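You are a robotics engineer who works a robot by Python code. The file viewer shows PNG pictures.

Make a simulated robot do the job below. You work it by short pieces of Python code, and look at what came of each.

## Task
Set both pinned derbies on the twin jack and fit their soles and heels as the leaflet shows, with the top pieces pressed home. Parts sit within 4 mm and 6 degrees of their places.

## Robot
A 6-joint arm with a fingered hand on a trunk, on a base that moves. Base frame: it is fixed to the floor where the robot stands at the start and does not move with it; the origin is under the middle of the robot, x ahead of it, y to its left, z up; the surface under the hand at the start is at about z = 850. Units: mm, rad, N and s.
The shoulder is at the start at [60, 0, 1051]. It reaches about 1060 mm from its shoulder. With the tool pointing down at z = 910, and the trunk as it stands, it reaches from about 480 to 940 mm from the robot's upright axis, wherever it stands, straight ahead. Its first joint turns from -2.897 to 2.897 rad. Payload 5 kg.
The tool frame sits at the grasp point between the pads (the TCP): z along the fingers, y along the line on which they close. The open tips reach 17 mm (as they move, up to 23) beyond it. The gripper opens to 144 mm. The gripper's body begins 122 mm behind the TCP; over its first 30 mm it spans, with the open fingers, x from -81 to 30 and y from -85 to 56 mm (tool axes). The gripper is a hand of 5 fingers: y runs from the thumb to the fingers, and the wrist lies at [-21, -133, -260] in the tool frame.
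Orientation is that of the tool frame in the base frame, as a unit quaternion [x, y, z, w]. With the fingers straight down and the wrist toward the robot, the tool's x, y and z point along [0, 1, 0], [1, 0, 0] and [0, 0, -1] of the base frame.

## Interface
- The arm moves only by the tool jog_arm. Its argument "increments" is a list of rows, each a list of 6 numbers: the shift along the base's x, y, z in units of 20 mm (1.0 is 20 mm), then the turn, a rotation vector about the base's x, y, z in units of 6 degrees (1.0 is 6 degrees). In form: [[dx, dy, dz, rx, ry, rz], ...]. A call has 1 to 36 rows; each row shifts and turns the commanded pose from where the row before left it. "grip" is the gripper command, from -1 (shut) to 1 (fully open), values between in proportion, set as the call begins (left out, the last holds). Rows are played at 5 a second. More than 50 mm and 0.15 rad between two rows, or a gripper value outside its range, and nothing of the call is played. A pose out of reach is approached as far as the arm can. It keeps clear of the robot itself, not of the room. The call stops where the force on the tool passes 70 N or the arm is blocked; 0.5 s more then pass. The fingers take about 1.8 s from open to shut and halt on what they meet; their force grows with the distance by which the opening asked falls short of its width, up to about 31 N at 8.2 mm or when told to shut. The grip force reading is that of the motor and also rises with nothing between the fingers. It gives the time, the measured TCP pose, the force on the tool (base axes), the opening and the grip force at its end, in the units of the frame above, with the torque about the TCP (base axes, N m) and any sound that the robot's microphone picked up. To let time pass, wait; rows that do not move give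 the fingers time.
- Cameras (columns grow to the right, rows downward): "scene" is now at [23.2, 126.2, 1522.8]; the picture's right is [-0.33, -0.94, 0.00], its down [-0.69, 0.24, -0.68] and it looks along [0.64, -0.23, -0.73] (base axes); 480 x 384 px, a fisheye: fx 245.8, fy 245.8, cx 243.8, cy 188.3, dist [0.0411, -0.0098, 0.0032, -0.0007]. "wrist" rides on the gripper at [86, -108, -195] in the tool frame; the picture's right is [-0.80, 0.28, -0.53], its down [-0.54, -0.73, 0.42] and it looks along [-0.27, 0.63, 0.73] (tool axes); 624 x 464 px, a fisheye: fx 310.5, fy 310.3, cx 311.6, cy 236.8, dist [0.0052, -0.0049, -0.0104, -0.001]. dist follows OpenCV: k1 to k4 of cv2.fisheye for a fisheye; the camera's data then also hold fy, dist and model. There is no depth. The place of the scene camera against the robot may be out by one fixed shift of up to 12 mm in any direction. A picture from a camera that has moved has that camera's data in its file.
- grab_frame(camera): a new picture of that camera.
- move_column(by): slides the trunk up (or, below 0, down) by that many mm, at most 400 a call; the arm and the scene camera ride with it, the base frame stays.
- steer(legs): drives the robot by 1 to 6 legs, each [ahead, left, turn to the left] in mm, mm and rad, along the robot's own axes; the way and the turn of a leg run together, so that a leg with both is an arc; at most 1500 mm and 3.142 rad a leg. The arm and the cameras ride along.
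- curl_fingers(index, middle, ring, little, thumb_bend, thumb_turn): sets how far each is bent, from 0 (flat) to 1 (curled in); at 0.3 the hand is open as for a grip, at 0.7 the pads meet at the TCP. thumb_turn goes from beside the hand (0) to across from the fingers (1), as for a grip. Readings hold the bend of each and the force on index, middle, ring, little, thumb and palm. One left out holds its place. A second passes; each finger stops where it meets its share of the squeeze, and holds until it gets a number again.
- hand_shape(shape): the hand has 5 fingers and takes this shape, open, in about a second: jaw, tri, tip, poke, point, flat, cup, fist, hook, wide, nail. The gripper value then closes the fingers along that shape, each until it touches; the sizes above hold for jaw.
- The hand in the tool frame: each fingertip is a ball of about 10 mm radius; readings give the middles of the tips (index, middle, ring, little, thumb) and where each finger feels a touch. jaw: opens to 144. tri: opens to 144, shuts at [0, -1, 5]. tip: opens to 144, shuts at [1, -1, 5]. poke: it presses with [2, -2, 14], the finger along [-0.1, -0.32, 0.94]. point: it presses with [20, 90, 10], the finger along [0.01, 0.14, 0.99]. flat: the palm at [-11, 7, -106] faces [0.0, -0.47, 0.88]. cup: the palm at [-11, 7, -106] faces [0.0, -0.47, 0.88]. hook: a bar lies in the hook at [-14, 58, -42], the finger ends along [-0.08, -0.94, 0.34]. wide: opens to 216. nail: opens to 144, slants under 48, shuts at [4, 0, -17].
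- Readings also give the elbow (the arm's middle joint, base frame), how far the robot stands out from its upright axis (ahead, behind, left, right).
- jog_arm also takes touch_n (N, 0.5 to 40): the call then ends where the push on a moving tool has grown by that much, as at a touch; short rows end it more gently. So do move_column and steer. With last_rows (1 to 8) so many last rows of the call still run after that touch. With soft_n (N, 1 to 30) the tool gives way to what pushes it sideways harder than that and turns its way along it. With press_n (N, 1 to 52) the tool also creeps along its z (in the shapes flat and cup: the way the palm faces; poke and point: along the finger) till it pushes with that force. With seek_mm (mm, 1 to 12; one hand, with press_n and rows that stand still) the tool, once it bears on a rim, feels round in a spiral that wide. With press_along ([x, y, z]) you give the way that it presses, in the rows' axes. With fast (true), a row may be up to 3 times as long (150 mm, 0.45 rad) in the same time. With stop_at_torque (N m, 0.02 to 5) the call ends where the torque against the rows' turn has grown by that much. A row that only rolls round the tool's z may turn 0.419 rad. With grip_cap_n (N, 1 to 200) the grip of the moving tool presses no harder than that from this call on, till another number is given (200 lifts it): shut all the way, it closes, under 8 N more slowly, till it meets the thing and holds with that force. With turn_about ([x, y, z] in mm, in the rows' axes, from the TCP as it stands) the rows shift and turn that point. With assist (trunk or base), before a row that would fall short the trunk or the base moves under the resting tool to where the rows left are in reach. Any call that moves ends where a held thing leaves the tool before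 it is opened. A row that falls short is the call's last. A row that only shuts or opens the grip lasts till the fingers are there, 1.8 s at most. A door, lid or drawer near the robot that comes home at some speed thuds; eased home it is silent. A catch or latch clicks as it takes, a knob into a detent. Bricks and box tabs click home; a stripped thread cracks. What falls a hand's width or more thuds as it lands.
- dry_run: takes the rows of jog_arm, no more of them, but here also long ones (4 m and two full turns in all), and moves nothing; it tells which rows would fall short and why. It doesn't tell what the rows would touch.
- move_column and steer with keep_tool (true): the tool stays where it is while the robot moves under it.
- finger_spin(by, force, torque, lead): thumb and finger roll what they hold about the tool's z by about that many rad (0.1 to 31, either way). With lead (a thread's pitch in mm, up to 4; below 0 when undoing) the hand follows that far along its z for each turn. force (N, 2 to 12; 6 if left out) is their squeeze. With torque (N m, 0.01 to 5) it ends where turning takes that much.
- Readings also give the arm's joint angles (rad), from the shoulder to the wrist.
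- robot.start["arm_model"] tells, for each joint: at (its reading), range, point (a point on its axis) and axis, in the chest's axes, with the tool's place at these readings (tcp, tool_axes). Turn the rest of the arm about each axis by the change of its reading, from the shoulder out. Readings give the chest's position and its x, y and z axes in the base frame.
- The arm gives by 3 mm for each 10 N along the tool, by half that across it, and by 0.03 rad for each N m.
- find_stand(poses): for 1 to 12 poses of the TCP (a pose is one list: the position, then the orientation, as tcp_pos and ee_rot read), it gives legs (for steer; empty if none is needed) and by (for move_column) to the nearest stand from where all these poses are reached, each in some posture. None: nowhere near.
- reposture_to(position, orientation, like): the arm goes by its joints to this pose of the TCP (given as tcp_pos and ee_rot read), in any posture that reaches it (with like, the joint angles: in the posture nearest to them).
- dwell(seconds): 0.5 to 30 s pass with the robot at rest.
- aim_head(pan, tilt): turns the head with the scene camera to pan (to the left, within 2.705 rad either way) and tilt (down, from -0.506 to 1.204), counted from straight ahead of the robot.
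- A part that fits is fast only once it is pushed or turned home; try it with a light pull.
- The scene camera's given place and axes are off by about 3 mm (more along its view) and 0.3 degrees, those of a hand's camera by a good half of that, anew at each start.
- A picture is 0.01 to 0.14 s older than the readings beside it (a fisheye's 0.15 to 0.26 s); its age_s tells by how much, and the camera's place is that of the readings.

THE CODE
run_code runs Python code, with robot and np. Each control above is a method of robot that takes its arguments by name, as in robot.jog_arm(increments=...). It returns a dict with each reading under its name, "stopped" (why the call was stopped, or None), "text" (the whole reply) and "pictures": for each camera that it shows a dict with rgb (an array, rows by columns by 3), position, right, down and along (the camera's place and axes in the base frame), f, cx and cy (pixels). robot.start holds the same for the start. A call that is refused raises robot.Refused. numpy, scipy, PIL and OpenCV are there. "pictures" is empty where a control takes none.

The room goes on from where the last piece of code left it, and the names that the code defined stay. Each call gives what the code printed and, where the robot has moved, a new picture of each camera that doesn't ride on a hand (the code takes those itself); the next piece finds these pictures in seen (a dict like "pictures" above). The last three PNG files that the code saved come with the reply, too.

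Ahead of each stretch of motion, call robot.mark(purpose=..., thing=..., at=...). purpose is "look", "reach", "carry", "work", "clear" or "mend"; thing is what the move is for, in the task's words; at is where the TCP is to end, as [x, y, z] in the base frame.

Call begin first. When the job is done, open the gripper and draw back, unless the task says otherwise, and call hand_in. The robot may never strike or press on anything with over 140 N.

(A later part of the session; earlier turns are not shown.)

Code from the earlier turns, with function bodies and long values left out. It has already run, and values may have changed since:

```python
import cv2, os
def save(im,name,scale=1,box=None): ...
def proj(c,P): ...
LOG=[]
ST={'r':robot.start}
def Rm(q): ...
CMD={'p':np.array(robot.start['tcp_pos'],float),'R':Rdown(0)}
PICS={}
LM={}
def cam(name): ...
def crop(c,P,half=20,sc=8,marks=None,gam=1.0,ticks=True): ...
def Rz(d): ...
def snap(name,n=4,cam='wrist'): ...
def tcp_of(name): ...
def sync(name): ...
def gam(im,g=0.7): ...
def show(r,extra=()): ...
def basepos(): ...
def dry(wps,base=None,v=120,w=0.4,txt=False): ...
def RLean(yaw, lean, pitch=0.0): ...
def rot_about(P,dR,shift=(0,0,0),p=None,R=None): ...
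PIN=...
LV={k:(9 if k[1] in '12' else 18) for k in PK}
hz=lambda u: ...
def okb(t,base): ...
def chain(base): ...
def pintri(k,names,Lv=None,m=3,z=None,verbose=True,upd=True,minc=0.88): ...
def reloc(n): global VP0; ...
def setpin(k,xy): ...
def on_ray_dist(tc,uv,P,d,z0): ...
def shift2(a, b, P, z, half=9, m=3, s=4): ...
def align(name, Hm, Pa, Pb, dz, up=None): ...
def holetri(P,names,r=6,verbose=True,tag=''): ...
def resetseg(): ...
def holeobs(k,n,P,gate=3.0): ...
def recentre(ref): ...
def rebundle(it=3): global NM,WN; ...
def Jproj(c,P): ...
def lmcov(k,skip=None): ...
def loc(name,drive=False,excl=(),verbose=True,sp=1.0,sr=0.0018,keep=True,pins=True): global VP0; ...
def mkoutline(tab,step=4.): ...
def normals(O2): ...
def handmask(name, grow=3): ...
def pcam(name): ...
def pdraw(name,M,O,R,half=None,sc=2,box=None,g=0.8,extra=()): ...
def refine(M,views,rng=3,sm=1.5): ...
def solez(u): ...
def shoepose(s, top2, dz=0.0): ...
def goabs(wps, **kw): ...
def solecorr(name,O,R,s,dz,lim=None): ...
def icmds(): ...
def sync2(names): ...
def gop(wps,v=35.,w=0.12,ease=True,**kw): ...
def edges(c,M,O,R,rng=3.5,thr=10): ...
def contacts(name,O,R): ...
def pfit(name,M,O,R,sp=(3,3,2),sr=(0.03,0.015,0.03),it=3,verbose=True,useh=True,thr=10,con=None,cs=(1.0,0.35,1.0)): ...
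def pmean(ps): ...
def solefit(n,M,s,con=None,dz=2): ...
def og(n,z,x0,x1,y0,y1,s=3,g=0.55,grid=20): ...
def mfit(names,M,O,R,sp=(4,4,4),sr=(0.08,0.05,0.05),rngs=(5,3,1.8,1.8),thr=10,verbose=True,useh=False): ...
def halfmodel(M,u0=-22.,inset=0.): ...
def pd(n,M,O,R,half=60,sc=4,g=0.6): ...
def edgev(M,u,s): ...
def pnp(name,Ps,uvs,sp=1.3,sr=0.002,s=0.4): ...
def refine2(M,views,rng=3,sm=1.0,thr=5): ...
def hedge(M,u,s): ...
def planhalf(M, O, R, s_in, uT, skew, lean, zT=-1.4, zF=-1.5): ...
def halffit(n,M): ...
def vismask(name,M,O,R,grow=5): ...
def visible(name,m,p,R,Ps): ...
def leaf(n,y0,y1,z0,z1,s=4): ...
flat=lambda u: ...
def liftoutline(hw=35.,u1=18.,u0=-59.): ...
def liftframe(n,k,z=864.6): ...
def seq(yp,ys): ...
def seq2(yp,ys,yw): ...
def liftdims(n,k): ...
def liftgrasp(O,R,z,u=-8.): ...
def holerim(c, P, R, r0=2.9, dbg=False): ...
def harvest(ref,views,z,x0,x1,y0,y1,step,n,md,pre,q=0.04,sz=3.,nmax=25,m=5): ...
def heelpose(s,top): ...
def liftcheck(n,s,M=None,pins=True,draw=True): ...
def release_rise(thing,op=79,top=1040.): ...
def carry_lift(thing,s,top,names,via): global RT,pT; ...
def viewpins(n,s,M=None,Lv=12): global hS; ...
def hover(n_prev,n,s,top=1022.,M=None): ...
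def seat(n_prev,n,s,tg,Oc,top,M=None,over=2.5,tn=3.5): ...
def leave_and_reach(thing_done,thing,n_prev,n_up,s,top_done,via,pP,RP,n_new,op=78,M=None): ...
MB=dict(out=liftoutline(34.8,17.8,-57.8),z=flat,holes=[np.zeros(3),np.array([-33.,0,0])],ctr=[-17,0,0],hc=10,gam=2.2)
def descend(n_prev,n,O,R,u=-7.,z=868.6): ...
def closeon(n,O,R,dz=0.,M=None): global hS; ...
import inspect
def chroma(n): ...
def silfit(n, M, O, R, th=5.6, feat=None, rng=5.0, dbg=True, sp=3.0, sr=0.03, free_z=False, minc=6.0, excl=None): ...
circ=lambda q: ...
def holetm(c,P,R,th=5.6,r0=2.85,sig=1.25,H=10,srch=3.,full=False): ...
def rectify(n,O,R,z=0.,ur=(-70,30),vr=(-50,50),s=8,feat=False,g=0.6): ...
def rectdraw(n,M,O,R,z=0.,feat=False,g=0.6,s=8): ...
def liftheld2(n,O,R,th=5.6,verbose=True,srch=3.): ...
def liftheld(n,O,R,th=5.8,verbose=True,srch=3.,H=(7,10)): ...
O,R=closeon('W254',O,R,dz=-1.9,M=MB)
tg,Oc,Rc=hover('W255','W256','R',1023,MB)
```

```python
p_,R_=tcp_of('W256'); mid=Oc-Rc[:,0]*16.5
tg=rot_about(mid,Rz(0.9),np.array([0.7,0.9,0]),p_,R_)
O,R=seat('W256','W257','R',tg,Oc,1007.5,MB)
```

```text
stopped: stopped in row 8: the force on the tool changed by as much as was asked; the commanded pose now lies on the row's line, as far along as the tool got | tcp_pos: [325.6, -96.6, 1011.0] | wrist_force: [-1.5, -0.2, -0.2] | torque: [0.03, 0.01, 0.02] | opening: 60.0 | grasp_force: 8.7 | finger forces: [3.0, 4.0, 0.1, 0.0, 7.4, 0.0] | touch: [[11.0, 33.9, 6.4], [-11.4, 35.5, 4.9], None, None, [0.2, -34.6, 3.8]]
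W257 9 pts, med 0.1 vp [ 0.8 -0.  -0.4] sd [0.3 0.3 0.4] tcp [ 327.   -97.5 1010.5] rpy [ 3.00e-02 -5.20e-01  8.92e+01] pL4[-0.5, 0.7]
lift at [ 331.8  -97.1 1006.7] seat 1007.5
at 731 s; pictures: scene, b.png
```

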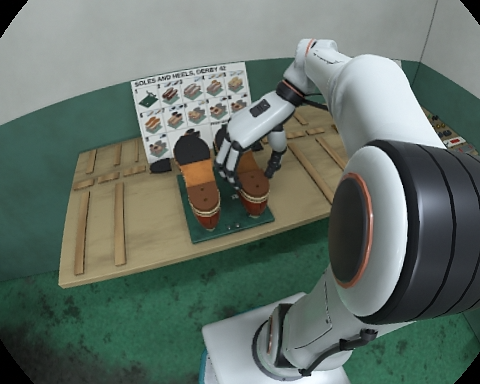

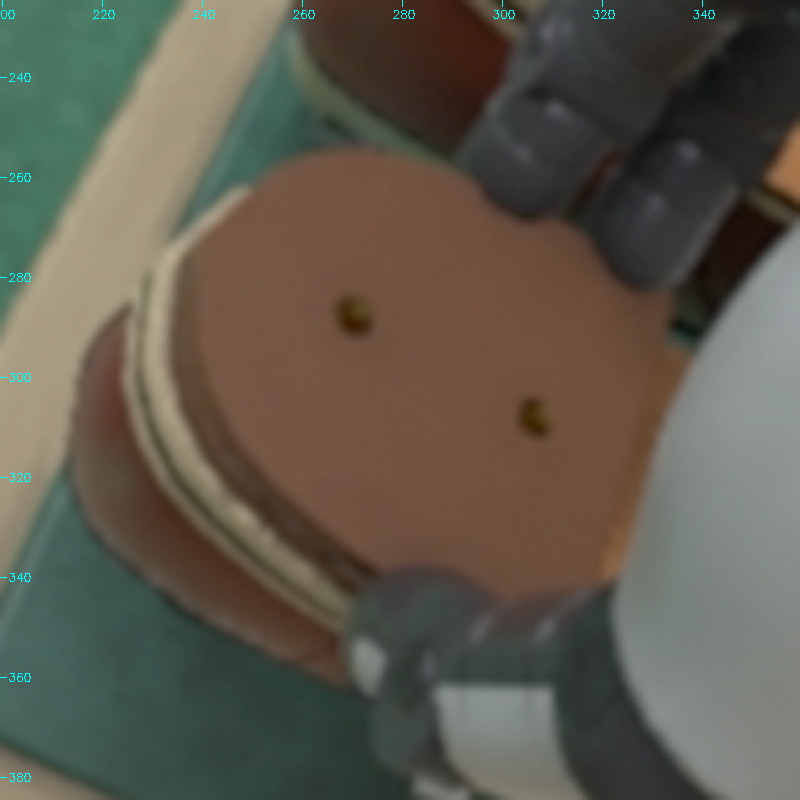

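```python
def views_of(P,maxd=420):
    out=[]
    for n in PICS:
        if not n.startswith('W'): continue
        try: c=cam(n)
        except Exception: continue
        d=np.array(P,float)-c['position']
        if d@c['along']<0.45*np.linalg.norm(d): continue
        u=proj(c,np.array(P,float))
        if 25<u[0]<600 and 25<u[1]<440 and np.linalg.norm(d)<maxd and not PICS[n]['mask'][int(u[1]),int(u[0])] and np.hypot(u[0]-312,u[1]-237)<300:
            out.append((n,int(np.linalg.norm(d)),(-d).round(0).astype(int).tolist()))
    return out
for P in ([624,133,865],[624,-196,865]):
    print(P); 
    for v in views_of(P): print('  ',v)
```

```text
[624, 133, 865]
   ('W3', 306, [-38, 139, 271])
   ('W4', 245, [-68, 130, 197])
   ('W5', 246, [-69, 131, 197])
   ('W67', 381, [-110, 140, 338])
   ('W68', 330, [-28, 217, 247])
   ('W95', 273, [-78, 159, 208])
   ('W96', 246, [-77, 156, 175])
   ('W97', 245, [-78, 156, 173])
   ('W98', 250, [-77, 156, 181])
   ('W99', 251, [-108, 151, 171])
   ('W100', 251, [-107, 151, 170])
   ('W101', 259, [-108, 151, 182])
   ('W102', 267, [-109, 151, 193])
   ('W103', 267, [-108, 151, 192])
   ('W104', 267, [-109, 151, 192])
   ('W105', 267, [-108, 151, 192])
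   ('W106', 267, [-109, 151, 192])
   ('W107', 282, [-108, 151, 213])
   ('W108', 282, [-108, 151, 213])
   ('W109', 282, [-108, 151, 213])
   ('W122', 412, [85, 258, 311])
   ('W126', 399, [-98, 75, 380])
   ('W127', 358, [-83, 3, 349])
   ('W128', 352, [-82, 2, 342])
   ('W129', 371, [-83, 4, 362])
   ('W130', 350, [-57, 0, 346])
   ('W131', 331, [-54, 0, 327])
   ('W132', 318, [-54, 1, 314])
   ('W133', 319, [-54, -4, 315])
   ('W134', 339, [-54, -5, 335])
   ('W206', 403, [-65, 103, 384])
   ('W207', 365, [-71, -1, 358])
   ('W208', 353, [-69, 1, 346])
   ('W209', 352, [-70, 0, 345])
   ('W210', 335, [-70, 27, 327])
   ('W236', 370, [-91, 269, 238])
   ('W237', 344, [-87, 268, 199])
   ('W238', 344, [-88, 269, 196])
[624, -196, 865]
   ('W10', 265, [-39, 68, 254])
   ('W11', 214, [-64, 71, 192])
   ('W12', 419, [-144, 206, 336])
   ('W13', 382, [-151, 202, 288])
   ('W15', 397, [17, -33, 396])
   ('W16', 298, [17, -33, 296])
   ('W22', 296, [-45, -166, 242])
   ('W23', 296, [-46, -164, 243])
   ('W24', 311, [53, -224, 210])
   ('W25', 289, [31, -223, 182])
   ('W26', 289, [30, -224, 181])
   ('W27', 288, [31, -223, 181])
   ('W28', 287, [31, -224, 178])
   ('W29', 300, [30, -225, 197])
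   ('W30', 229, [28, -43, 223])
   ('W38', 220, [-4, -43, 216])
   ('W39', 221, [-28, -35, 217])
   ('W40', 213, [-49, -17, 207])
   ('W41', 252, [-82, -87, 222])
   ('W42', 255, [-58, -79, 236])
   ('W43', 310, [23, -238, 199])
   ('W44', 299, [23, -237, 181])
   ('W45', 298, [23, -239, 178])
   ('W46', 297, [24, -239, 175])
   ('W47', 224, [30, -56, 215])
   ('W51', 207, [29, -52, 198])
   ('W52', 239, [-2, -109, 213])
   ('W53', 228, [10, -104, 203])
   ('W54', 210, [13, -63, 201])
   ('W55', 205, [18, -42, 200])
   ('W56', 223, [50, -10, 217])
   ('W57', 207, [52, -9, 201])
   ('W59', 237, [45, -9, 233])
   ('W135', 397, [-55, 205, 336])
   ('W136', 392, [-57, 205, 330])
   ('W137', 388, [-57, 204, 326])
   ('W138', 381, [-56, 204, 318])
   ('W140', 414, [-39, -294, 290])
   ('W141', 363, [64, -293, 205])
   ('W142', 347, [63, -287, 185])
   ('W143', 348, [63, -289, 184])
   ('W221', 260, [-91, -37, 241])
   ('W222', 216, [-86, -31, 197])
   ('W223', 215, [-86, -31, 195])
   ('W228', 287, [-89, -131, 240])
   ('W229', 253, [-86, -133, 198])
   ('W230', 252, [-86, -134, 196])
at 731 s; pictures: none, as the robot has not moved
```

```python
def tile(ims,nc):
    h=max(i.shape[0] for i in ims); w=max(i.shape[1] for i in ims)
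    ims=[cv2.copyMakeBorder(i,0,h-i.shape[0],0,w-i.shape[1],cv2.BORDER_CONSTANT) for i in ims]
    while len(ims)%nc: ims.append(np.zeros_like(ims[0]))
    return np.vstack([np.hstack(ims[i:i+nc]) for i in range(0,len(ims),nc)])
def lab(im,t): im=np.ascontiguousarray(im); cv2.putText(im,t,(30,im.shape[0]-10),0,0.7,(255,255,0),2); return im
save(tile([lab(crop(cam(n),[624,-196,865],half=80,sc=3,gam=0.6),n) for n in ('W11','W222','W230','W46','W57','W142')],3),'a.png')
save(tile([lab(crop(cam(n),[624,133,865],half=60,sc=4,gam=0.6),n) for n in ('W4','W96','W132','W210','W237','W122')],3),'b.png')
```

```text
at 731 s; pictures: a.png, b.png
```

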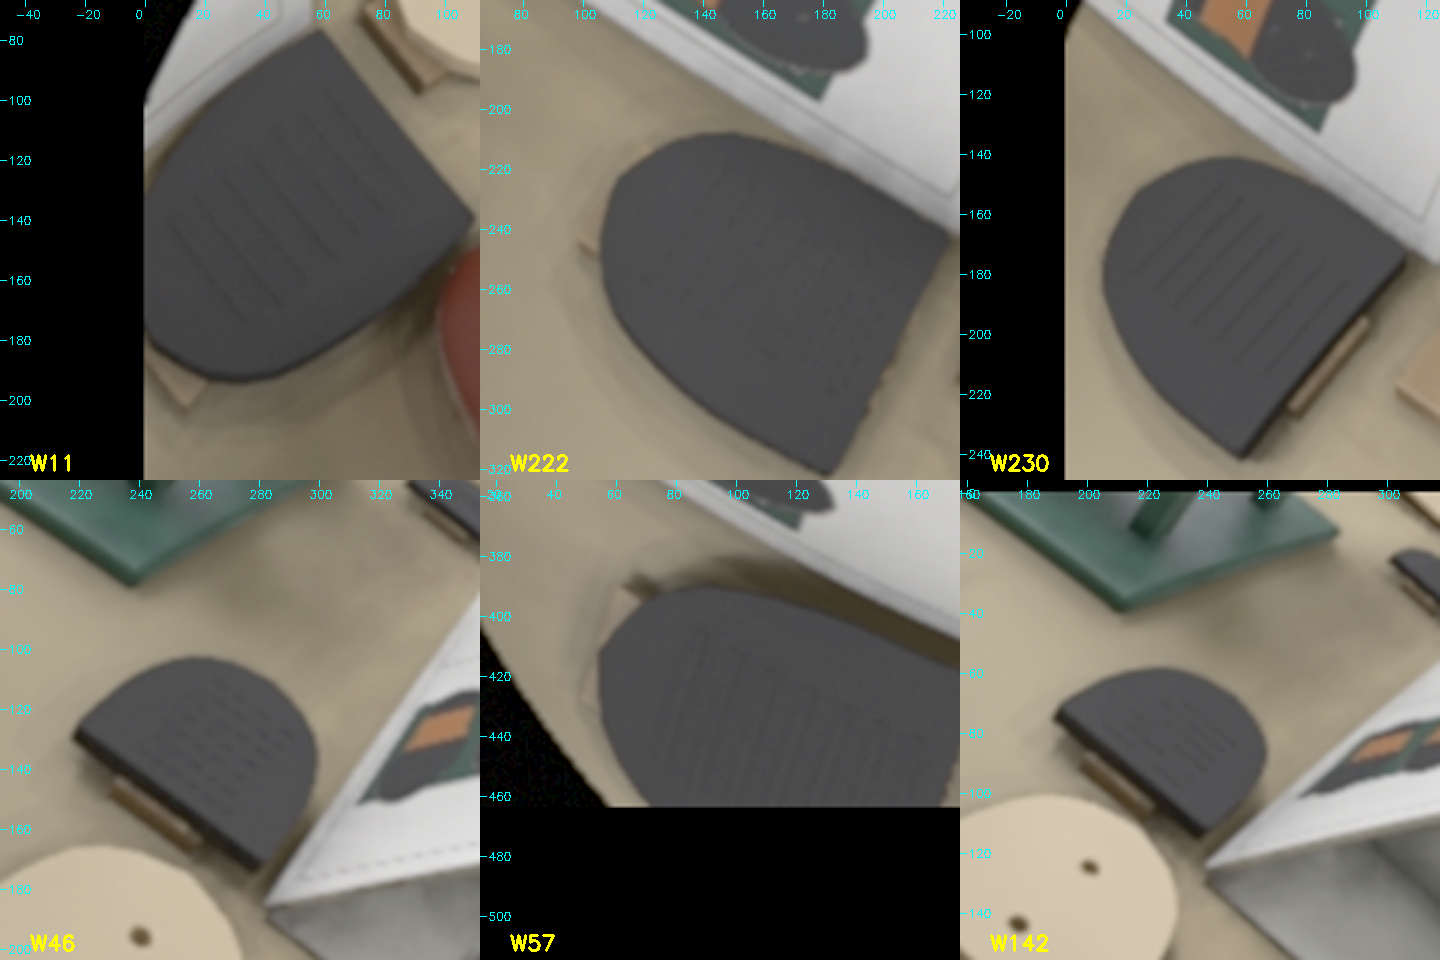

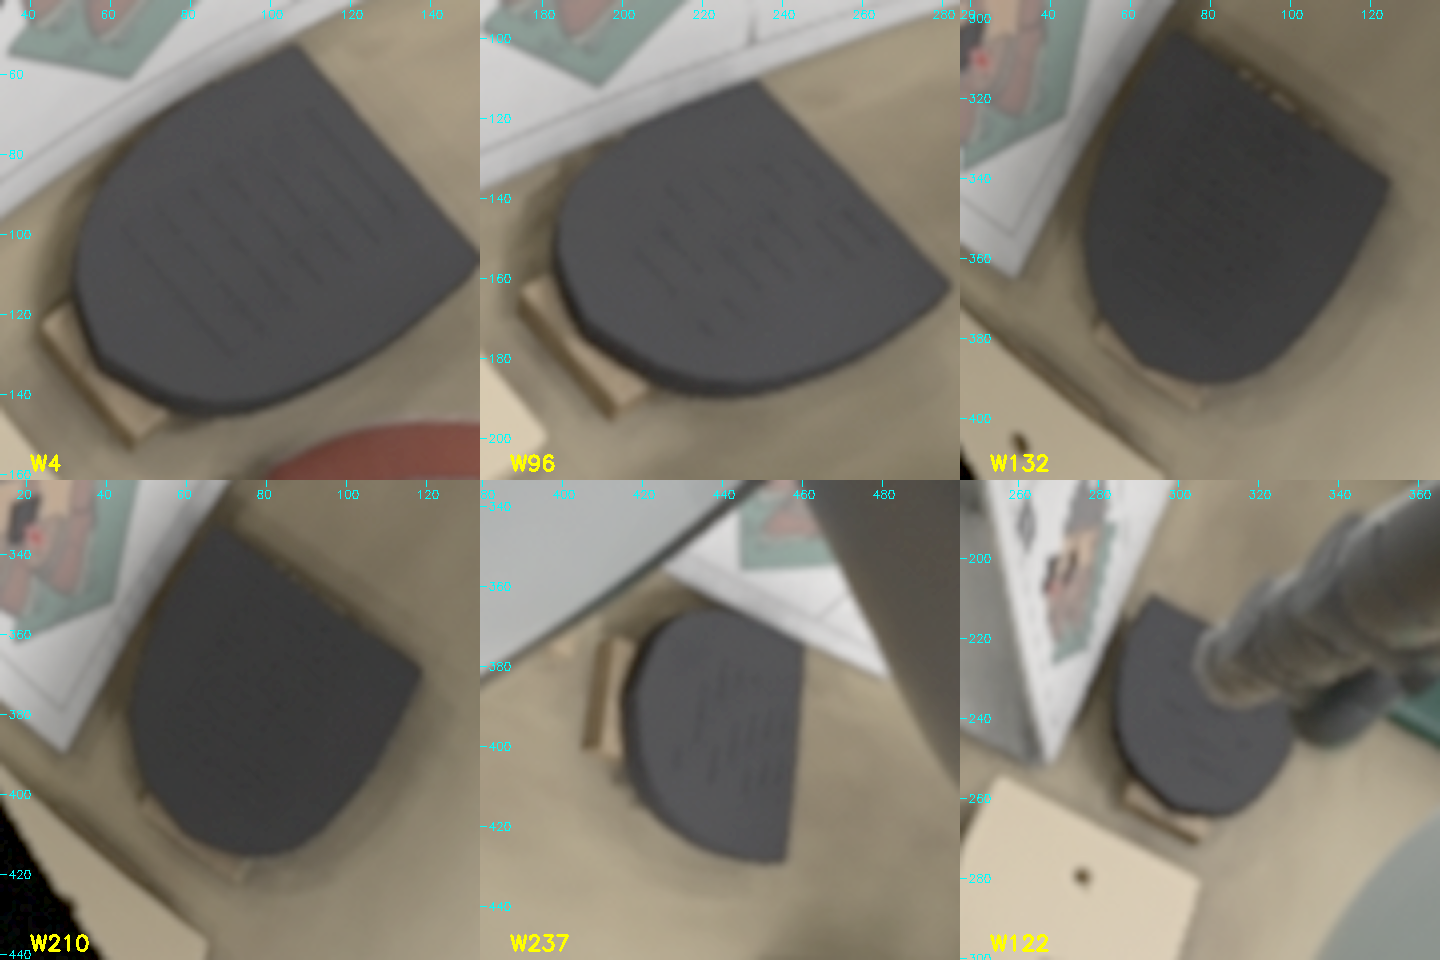

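```python
OtR=np.array([624.5,-216,864.6]); OtL=np.array([624.5,113,864.6]); Rm90=Rz(-90)
save(tile([lab(rectdraw(n,MB,OtR,Rm90,s=5,g=0.6),n) for n in ('W11','W222','W230','W46','W221','W142')],3),'a.png')
save(tile([lab(rectdraw(n,MB,OtL,Rm90,s=5,g=0.6),n) for n in ('W4','W96','W132','W210','W237','W107')],3),'b.png')
```

```text
at 731 s; pictures: a.png, b.png
```

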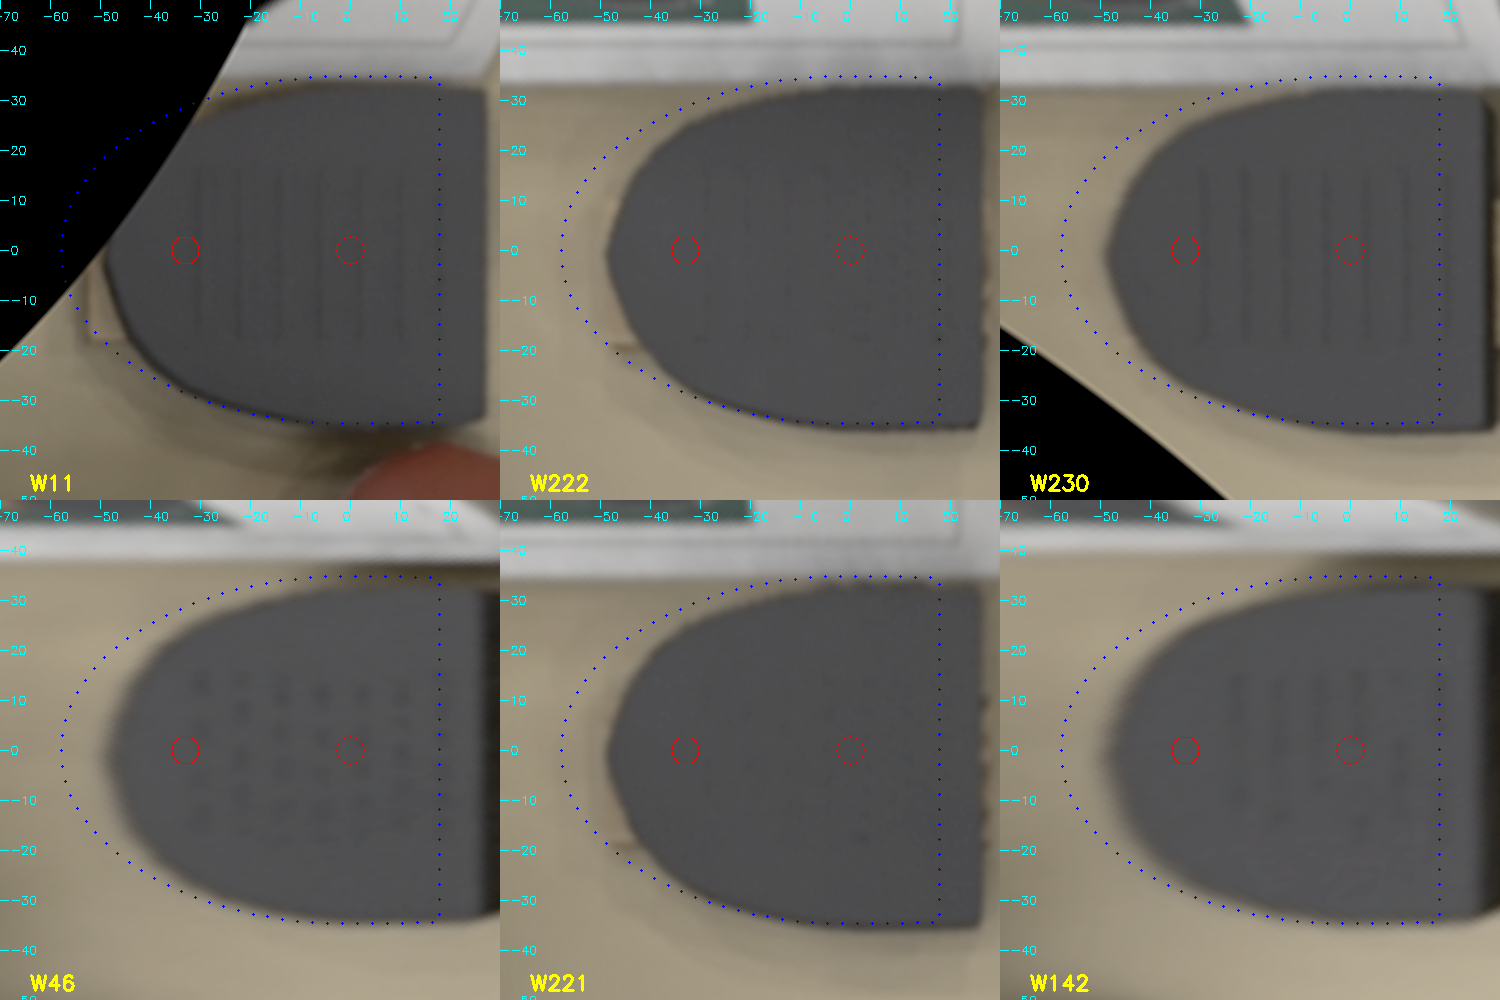

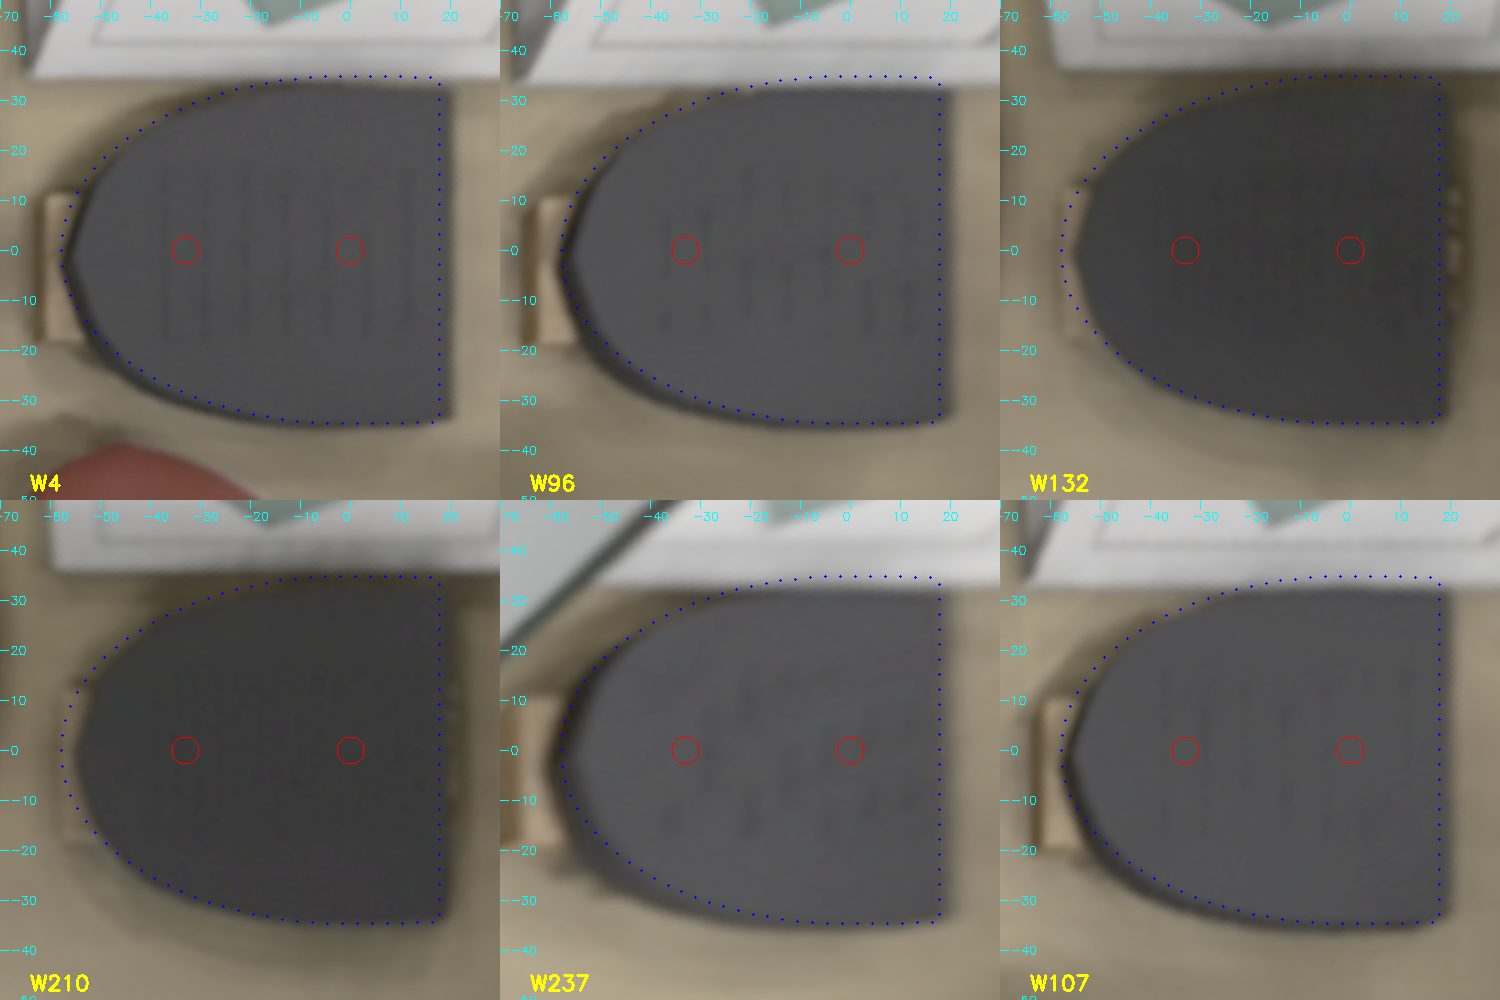

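```python
am=robot.start['arm_model']
print({k:(v if k!='joints' else None) for k,v in am.items()} if isinstance(am,dict) else type(am))
try:
    for j in am['joints']: print(j)
except Exception as e: print(e)
def topview(n,xr,yr,z,s=3,g=0.7):
    c=cam(n); X,Y=np.meshgrid(np.arange(xr[0],xr[1],1/s),np.arange(yr[1],yr[0],-1/s))
    uv=proj(c,np.stack([X,Y,np.full_like(X,z)],-1).reshape(-1,3)).reshape(*X.shape,2).astype(np.float32)
    o=np.ascontiguousarray(gam(cv2.remap(np.ascontiguousarray(c['rgb']),uv[...,0],uv[...,1],cv2.INTER_CUBIC),g))
    for a in range(int(np.ceil(xr[0]/20))*20,xr[1],20):
        Xp=int((a-xr[0])*s); cv2.line(o,(Xp,0),(Xp,8),(0,255,255),1); cv2.putText(o,str(a),(Xp-10,20),0,0.4,(0,255,255),1)
    for a in range(int(np.ceil(yr[0]/20))*20,yr[1],20):
        Yp=int((yr[1]-a)*s); cv2.line(o,(0,Yp),(8,Yp),(0,255,255),1); cv2.putText(o,str(a),(10,Yp+4),0,0.4,(0,255,255),1)
    return o
for P in ([560,23,1000],[560,-97,1000]): print(P,[v for v in views_of(P,380) if int(v[0][1:])>195])
```

```text
{'at': [0.76306, -0.22323, 0.0, 1.8415, 0.1384, 1.2699, -1.2528], 'range': [[-2.86234, 2.86234], [-1.46608, 2.05949], [0.0, 0.0], [0.03491, 2.56563], [-2.86234, 2.86234], [-2.86234, 2.86234], [-3.00197, 3.00197]], 'point': [[59.7, 0.1, -171.4], [59.7, 0.1, 0.3], [42.7, 16.4, 103.7], [30.6, 27.9, 353.9], [126.7, -64.0, 386.8], [328.1, -256.6, 373.6], [370.3, -256.6, 317.7]], 'axis': [[0.0003, -0.0001, -1.0], [0.6911, 0.7228, 0.0001], [0.0, 0.0, 0.0], [0.6911, 0.7228, 0.0001], [0.722, -0.6903, -0.0473], [0.9579, 0.2707, 0.0958], [0.602, 0.0, -0.7985]], 'slides': [False, False, False, False, False, False, False], 'tcp': [461.5, -235.3, 113.4], 'tool_axes': [[0.0001, 1.0, 0.0], [1.0, -0.0001, 0.0003], [0.0003, 0.0, -1.0]]}
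'joints'
[560, 23, 1000] [('W198', 239, [-66, 3, 230]), ('W199', 225, [-66, 2, 216]), ('W200', 224, [-68, 2, 214]), ('W201', 266, [-12, 21, 266]), ('W206', 328, [-1, 213, 249]), ('W207', 248, [-7, 109, 223]), ('W208', 238, [-5, 111, 211]), ('W209', 237, [-6, 110, 210]), ('W210', 236, [-6, 137, 192])]
[560, -97, 1000] [('W197', 254, [-53, 31, 247]), ('W198', 268, [-66, 123, 230]), ('W199', 256, [-66, 122, 216]), ('W200', 255, [-68, 122, 214]), ('W201', 301, [-12, 141, 266]), ('W207', 320, [-7, 229, 223]), ('W208', 312, [-5, 231, 211]), ('W209', 311, [-6, 230, 210]), ('W210', 321, [-6, 257, 192])]
at 731 s; pictures: none, as the robot has not moved
```

```python
save(tile([lab(topview(n,(420,680),(-180,110),z,s=2.4),n+' z%d'%z) for n,z in (('W209',1002),('W201',1002),('W256',1002),('W240',1002))],2),'a.png')
print([n for n in PICS if not n.startswith('W')][-30:])
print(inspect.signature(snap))
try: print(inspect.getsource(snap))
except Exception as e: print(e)
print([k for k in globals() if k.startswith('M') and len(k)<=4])
```

```text
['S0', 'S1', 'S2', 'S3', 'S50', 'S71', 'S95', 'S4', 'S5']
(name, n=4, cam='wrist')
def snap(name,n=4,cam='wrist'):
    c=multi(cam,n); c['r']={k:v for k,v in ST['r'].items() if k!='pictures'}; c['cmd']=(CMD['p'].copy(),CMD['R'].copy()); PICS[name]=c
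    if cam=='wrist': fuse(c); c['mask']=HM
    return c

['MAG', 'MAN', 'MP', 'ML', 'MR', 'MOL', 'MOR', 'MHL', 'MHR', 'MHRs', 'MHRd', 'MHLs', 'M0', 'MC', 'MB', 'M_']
at 731 s; pictures: a.png
```

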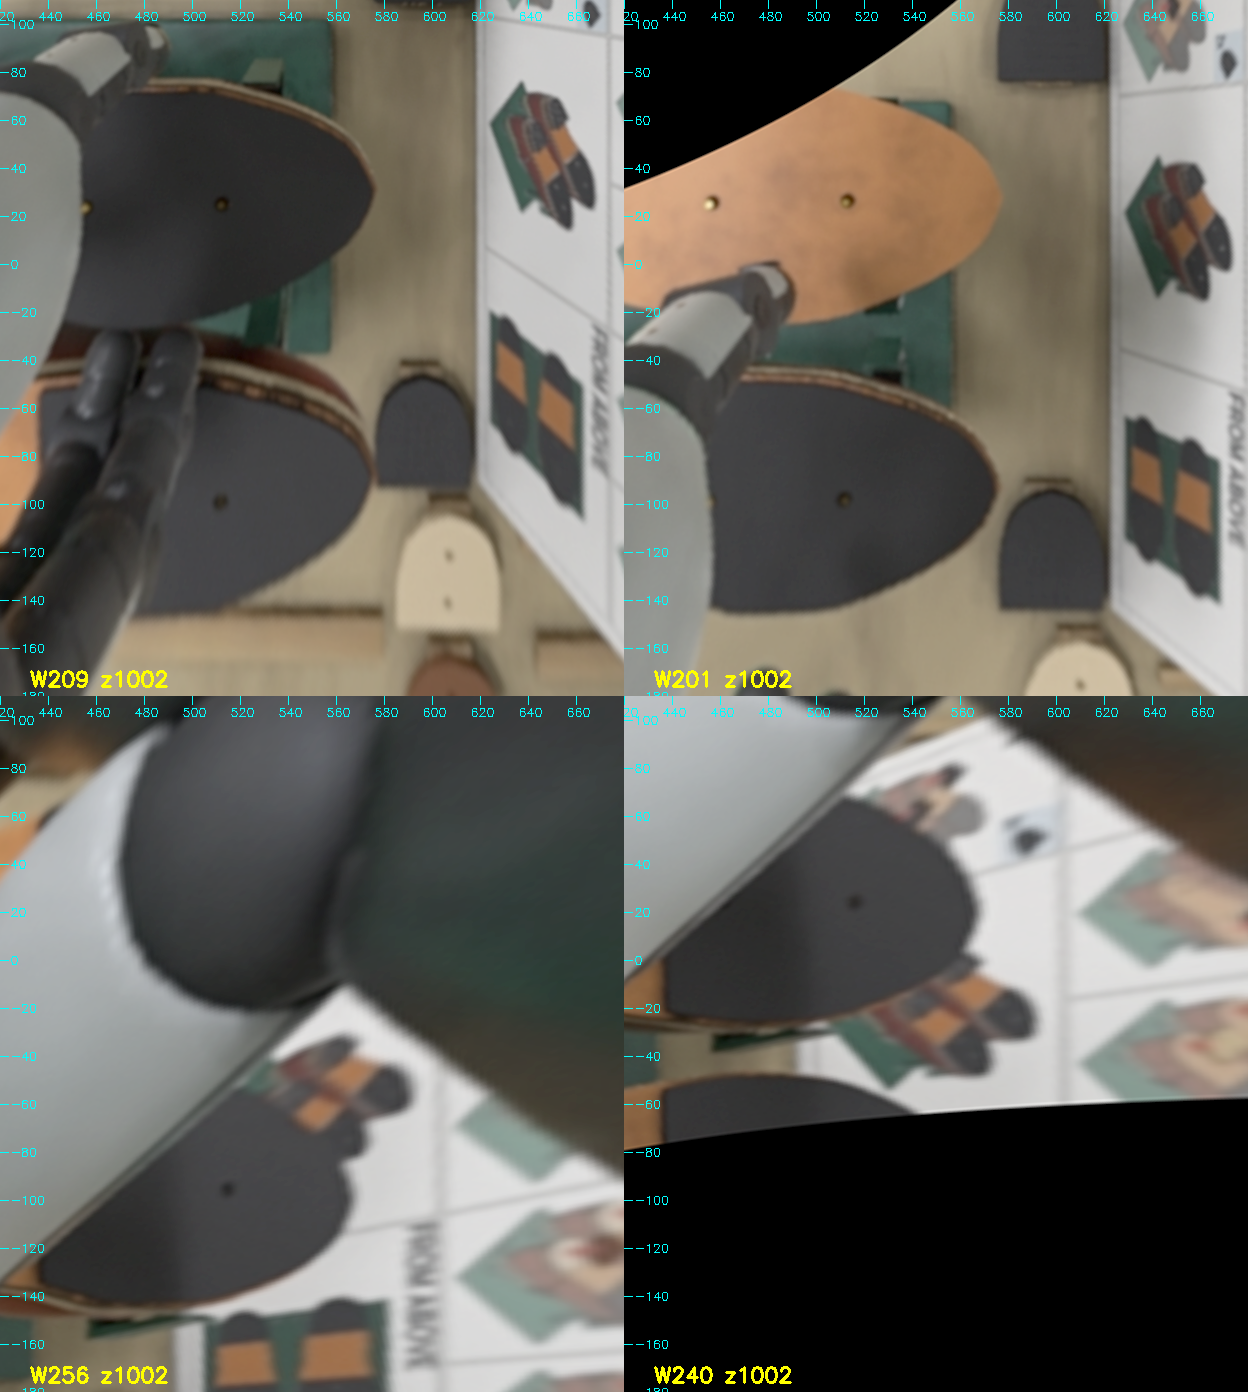

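```python
RP=RLean(-90,0,0.6); R0h=RLean(0,0,0.6)
pU=np.r_[CMD['p'][:2],1046.]; RU=CMD['R'].copy()
def seqL(): return [((480,60,1075),RLean(-30,0,.6)),((620,135,1030),RP),((623.7,131,912),RP),((623.7,131,870),RP),((620,135,1040),RP),((470,70,1060),RLean(-45,0,.6)),((311,23,1045),R0h),((311,23,1016),R0h)]
def seqR(): return [((480,-140,1075),RLean(-30,0,.6)),((620,-205,1030),RP),((623.7,-205,912),RP),((623.7,-205,870),RP),((620,-205,1040),RP),((470,-150,1060),RLean(-45,0,.6)),((311,-98,1045),R0h),((311,-98,1016),R0h)]
bz=basepos()[2]; print(basepos())
import re
def brief(t):
    return 'OK' if t.startswith('every') else re.sub(r'would fall short: ','',t)[:75]
for bx in (-85,-130,-170,-220):
    for by in (-64,0,60,130):
        base=[bx,by,bz]
        print((bx,by),'L:',brief(dry([((400,-60,1070),RLean(45,0,.6))]+seqL(),base=base,txt=True)),'| R:',brief(dry([((400,-100,1070),RLean(45,0,.6))]+seqR(),base=base,txt=True)))
```

```text
[-85.5 -61.6 952.4]
(-85, -64) L: row 3, 6, 8, 9 (row 3: joint 5 at its end (1 is at the shoulder); short by  | R: row 8, 9 (row 8: the arm would meet the robot's body; short by 68.0 mm and 
(-85, 0) L: row 8, 9 (row 8: the arm would meet the robot's body; short by 61.0 mm and  | R: row 8, 9 (row 8: the arm would meet the robot's body; short by 36.0 mm and 
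(-85, 60) L: row 8, 9 (row 8: the arm would meet the robot's body; short by 70.0 mm and  | R: row 8, 9 (row 8: the arm would meet the robot's body; short by 61.0 mm and 
(-85, 130) L: row 8, 9 (row 8: the arm would meet the robot's body; short by 53.0 mm and  | R: OK
(-130, -64) L: row 3, 4, 6, 7, 8, 9 (row 3: the arm is stretched; short by 34.0 mm and 0.2 | R: row 8, 9 (row 8: the arm would meet the robot's body; short by 19.0 mm and 
(-130, 0) L: row 3, 4, 6, 8, 9 (row 3: the arm is stretched; short by 19.0 mm and 0.122  | R: OK
(-130, 60) L: row 3, 6, 8, 9 (row 3: the arm is stretched; short by 5.0 mm and 0.035 rad; | R: row 8, 9 (row 8: the arm would meet the robot's body; short by 5.0 mm and 0
(-130, 130) L: OK | R: row 3, 6 (row 3: the arm is stretched; short by 5.0 mm and 0.035 rad; anoth
(-170, -64) L: row 3, 4, 5, 6, 7 (row 3: the arm is stretched; short by 55.0 mm and 0.349  | R: row 3, 4, 6 (row 3: the arm is stretched; short by 12.0 mm and 0.07 rad; an
(-170, 0) L: row 3, 4, 5, 6, 7 (row 3: the arm is stretched; short by 41.0 mm and 0.262  | R: row 3, 4, 6 (row 3: the arm is stretched; short by 14.0 mm and 0.087 rad; a
(-170, 60) L: row 3, 4, 6, 7 (row 3: the arm is stretched; short by 30.0 mm and 0.192 rad | R: row 3, 4, 6 (row 3: the arm is stretched; short by 19.0 mm and 0.122 rad; a
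(-170, 130) L: row 3, 4, 6 (row 3: the arm is stretched; short by 20.0 mm and 0.122 rad; a | R: row 3, 4, 6, 7 (row 3: the arm is stretched; short by 29.0 mm and 0.192 rad
(-220, -64) L: row 3, 4, 5, 6, 7 (row 3: the arm is stretched; short by 84.0 mm and 0.541  | R: row 3, 4, 5, 6, 7 (row 3: the arm is stretched; short by 43.0 mm and 0.297 
(-220, 0) L: row 3, 4, 5, 6, 7 (row 3: the arm is stretched; short by 69.0 mm and 0.436  | R: row 3, 4, 5, 6, 7 (row 3: the arm is stretched; short by 45.0 mm and 0.297 
(-220, 60) L: row 3, 4, 5, 6, 7 (row 3: the arm is stretched; short by 59.0 mm and 0.367  | R: row 3, 4, 5, 6, 7 (row 3: the arm is stretched; short by 51.0 mm and 0.332 
(-220, 130) L: row 3, 4, 5, 6, 7 (row 3: the arm is stretched; short by 50.0 mm and 0.314  | R: row 3, 4, 5, 6, 7 (row 3: the arm is stretched; short by 62.0 mm and 0.401
at 731 s; pictures: scene
```

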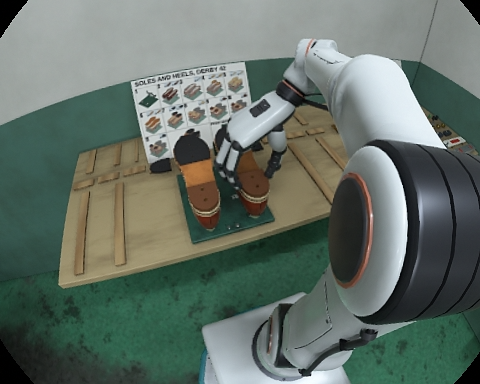

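```python
def seqL(): return [((470,80,1070),RLean(-20,0,.6)),((600,150,1020),RLean(-75,0,.6)),((623.7,135,940),RP),((623.7,131,870),RP),((623.7,140,960),RP),((600,150,1040),RLean(-75,0,.6)),((470,80,1060),RLean(-35,0,.6)),((330,23,1050),R0h),((305,23,1045),R0h),((305,23,1012),R0h)]
def seqR(): return [((470,-160,1070),RLean(-20,0,.6)),((610,-215,1020),RLean(-80,0,.6)),((623.7,-205,940),RP),((623.7,-205,870),RP),((623.7,-210,960),RP),((600,-215,1040),RLean(-80,0,.6)),((470,-160,1060),RLean(-40,0,.6)),((330,-98,1050),R0h),((305,-98,1045),R0h),((305,-98,1012),R0h)]
def rowsfail(t):
    if t.startswith('every'): return 'OK'
    m=re.match(r'would fall short: row ([\d, ]+)\(row \d+: (.{0,22})',t); return m.group(1).replace(' ','')+':'+m.group(2)[8:16] if m else t[:20]
for dz in (-60,60,130,200):
  for bx in (-100,-130,-160):
    s=''
    for by in (-64,0,60,130):
        base=[bx,by,bz+dz]
        s+=' | y%d L %s R %s'%(by,rowsfail(dry([((400,-60,1070),RLean(45,0,.6))]+seqL(),base=base,txt=True)),rowsfail(dry([((400,-100,1070),RLean(45,0,.6))]+seqR(),base=base,txt=True)))
    print(dz,bx,s)
```

```text
-60 -100  | y-64 L 3,4,5,6,7,9,10,11:is stret R 9,10,11:would me | y0 L 6,9,10,11:at its e R 10,11:would me | y60 L 9,10,11:would me R 9,10,11:would me | y130 L 10,11:would me R OK
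-60 -130  | y-64 L 3,4,5,6,7,8,10,11:is stret R 10,11:would me | y0 L 3,4,5,6,7,10,11:is stret R OK | y60 L 6,7,10,11:is stret R 11:would me | y130 L OK R 3,6,7:is stret
-60 -160  | y-64 L 3,4,5,6,7,8:is stret R 6,7:is stret | y0 L 3,4,5,6,7,8:is stret R 3,4,6,7:is stret | y60 L 3,4,5,6,7:is stret R 3,4,6,7:is stret | y130 L 4,6,7:is stret R 3,4,5,6,7:is stret
60 -100  | y-64 L 9,10,11:would me R 9,10,11:would me | y0 L 9,10,11:would me R 10,11:would me | y60 L 9,10,11:would me R 9,10,11:would me | y130 L 10,11:would me R OK
60 -130  | y-64 L 4,6,10,11:is stret R 10,11:would me | y0 L 9,10,11:would me R OK | y60 L 10,11:would me R 10:would me | y130 L OK R OK
60 -160  | y-64 L 3,4,5,6,7:is stret R OK | y0 L 4,6:is stret R OK | y60 L OK R OK | y130 L OK R OK
130 -100  | y-64 L 9,10,11:would me R 9,10,11:would me | y0 L 9,10,11:would me R 10,11:would me | y60 L 9,10,11:would me R 10,11:would me | y130 L 10,11:would me R OK
130 -130  | y-64 L 10:would me R 10:would me | y0 L 10,11:would me R OK | y60 L 10:would me R OK | y130 L OK R OK
130 -160  | y-64 L 4,5,6,7:is stret R OK | y0 L OK R OK | y60 L OK R OK | y130 L OK R OK
200 -100  | y-64 L 9,10,11:at its e R 9,10,11:at its e | y0 L 9,10,11:at its e R 10,11:at its e | y60 L 9,10,11:at its e R OK | y130 L 10,11:would me R OK
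200 -130  | y-64 L 10,11:at its e R 10,11:at its e | y0 L 10,11:at its e R 11:at its e | y60 L 10,11:at its e R OK | y130 L OK R OK
200 -160  | y-64 L 4,5,6:is stret R OK | y0 L OK R OK | y60 L OK R OK | y130 L OK R OK
at 731 s; pictures: scene
```

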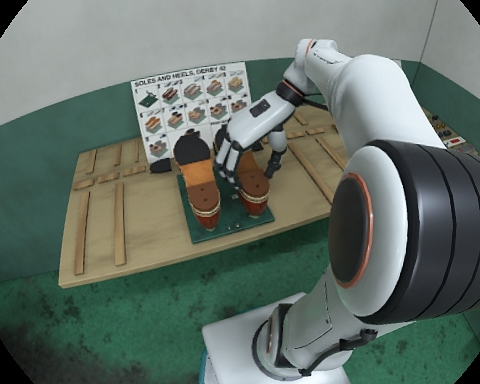

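```python
LV['R3']=LV['R4']=3
sync('W257'); pU,RU=release_rise('right outer brown lift',78,top=1110)
r=robot.move_column(by=100); ST['r']=r; LOG.append((np.zeros((1,6)),{'column':100},{k:v for k,v in r.items() if k!='pictures'}))
CMD['p']=np.array(r['tcp_pos'],float); CMD['R']=Rm(r['ee_rot']); show(r,['chest position'])
snap('W258'); loc('W258',pins=False)
save(np.hstack([rectdraw('W258',MB,*heelpose(s,1007.7),s=6,g=0.8) for s in 'LR']),'b.png')
save(cv2.resize(cam('W258')['rgb'],None,fx=2,fy=2,interpolation=cv2.INTER_CUBIC),'a.png')
```

```text
tcp_pos: [327.2, -98.5, 1011.6] | wrist_force: [0.1, 0.1, -0.4] | torque: [0.0, 0.0, -0.03] | opening: 76.8 | grasp_force: 0.1 | finger forces: [0.1, 0.0, 0.0, 0.0, 0.1, 0.1]
tcp_pos: [326.1, -97.1, 1110.1] | wrist_force: [-0.7, 0.1, -0.1] | torque: [-0.02, -0.03, 0.02] | opening: 76.8 | grasp_force: 0.0 | chest position: [-85.5, -63.1, 1051.6]
W258 19 pts, med 0.09 vp [ 0.1  0.6 -0.8] sd [0.5 0.4 0.4] tcp [ 326.8  -97.2 1109.6] rpy [ 4.000e-02 -5.300e-01  8.916e+01]
at 735 s; pictures: scene, b.png, a.png
```

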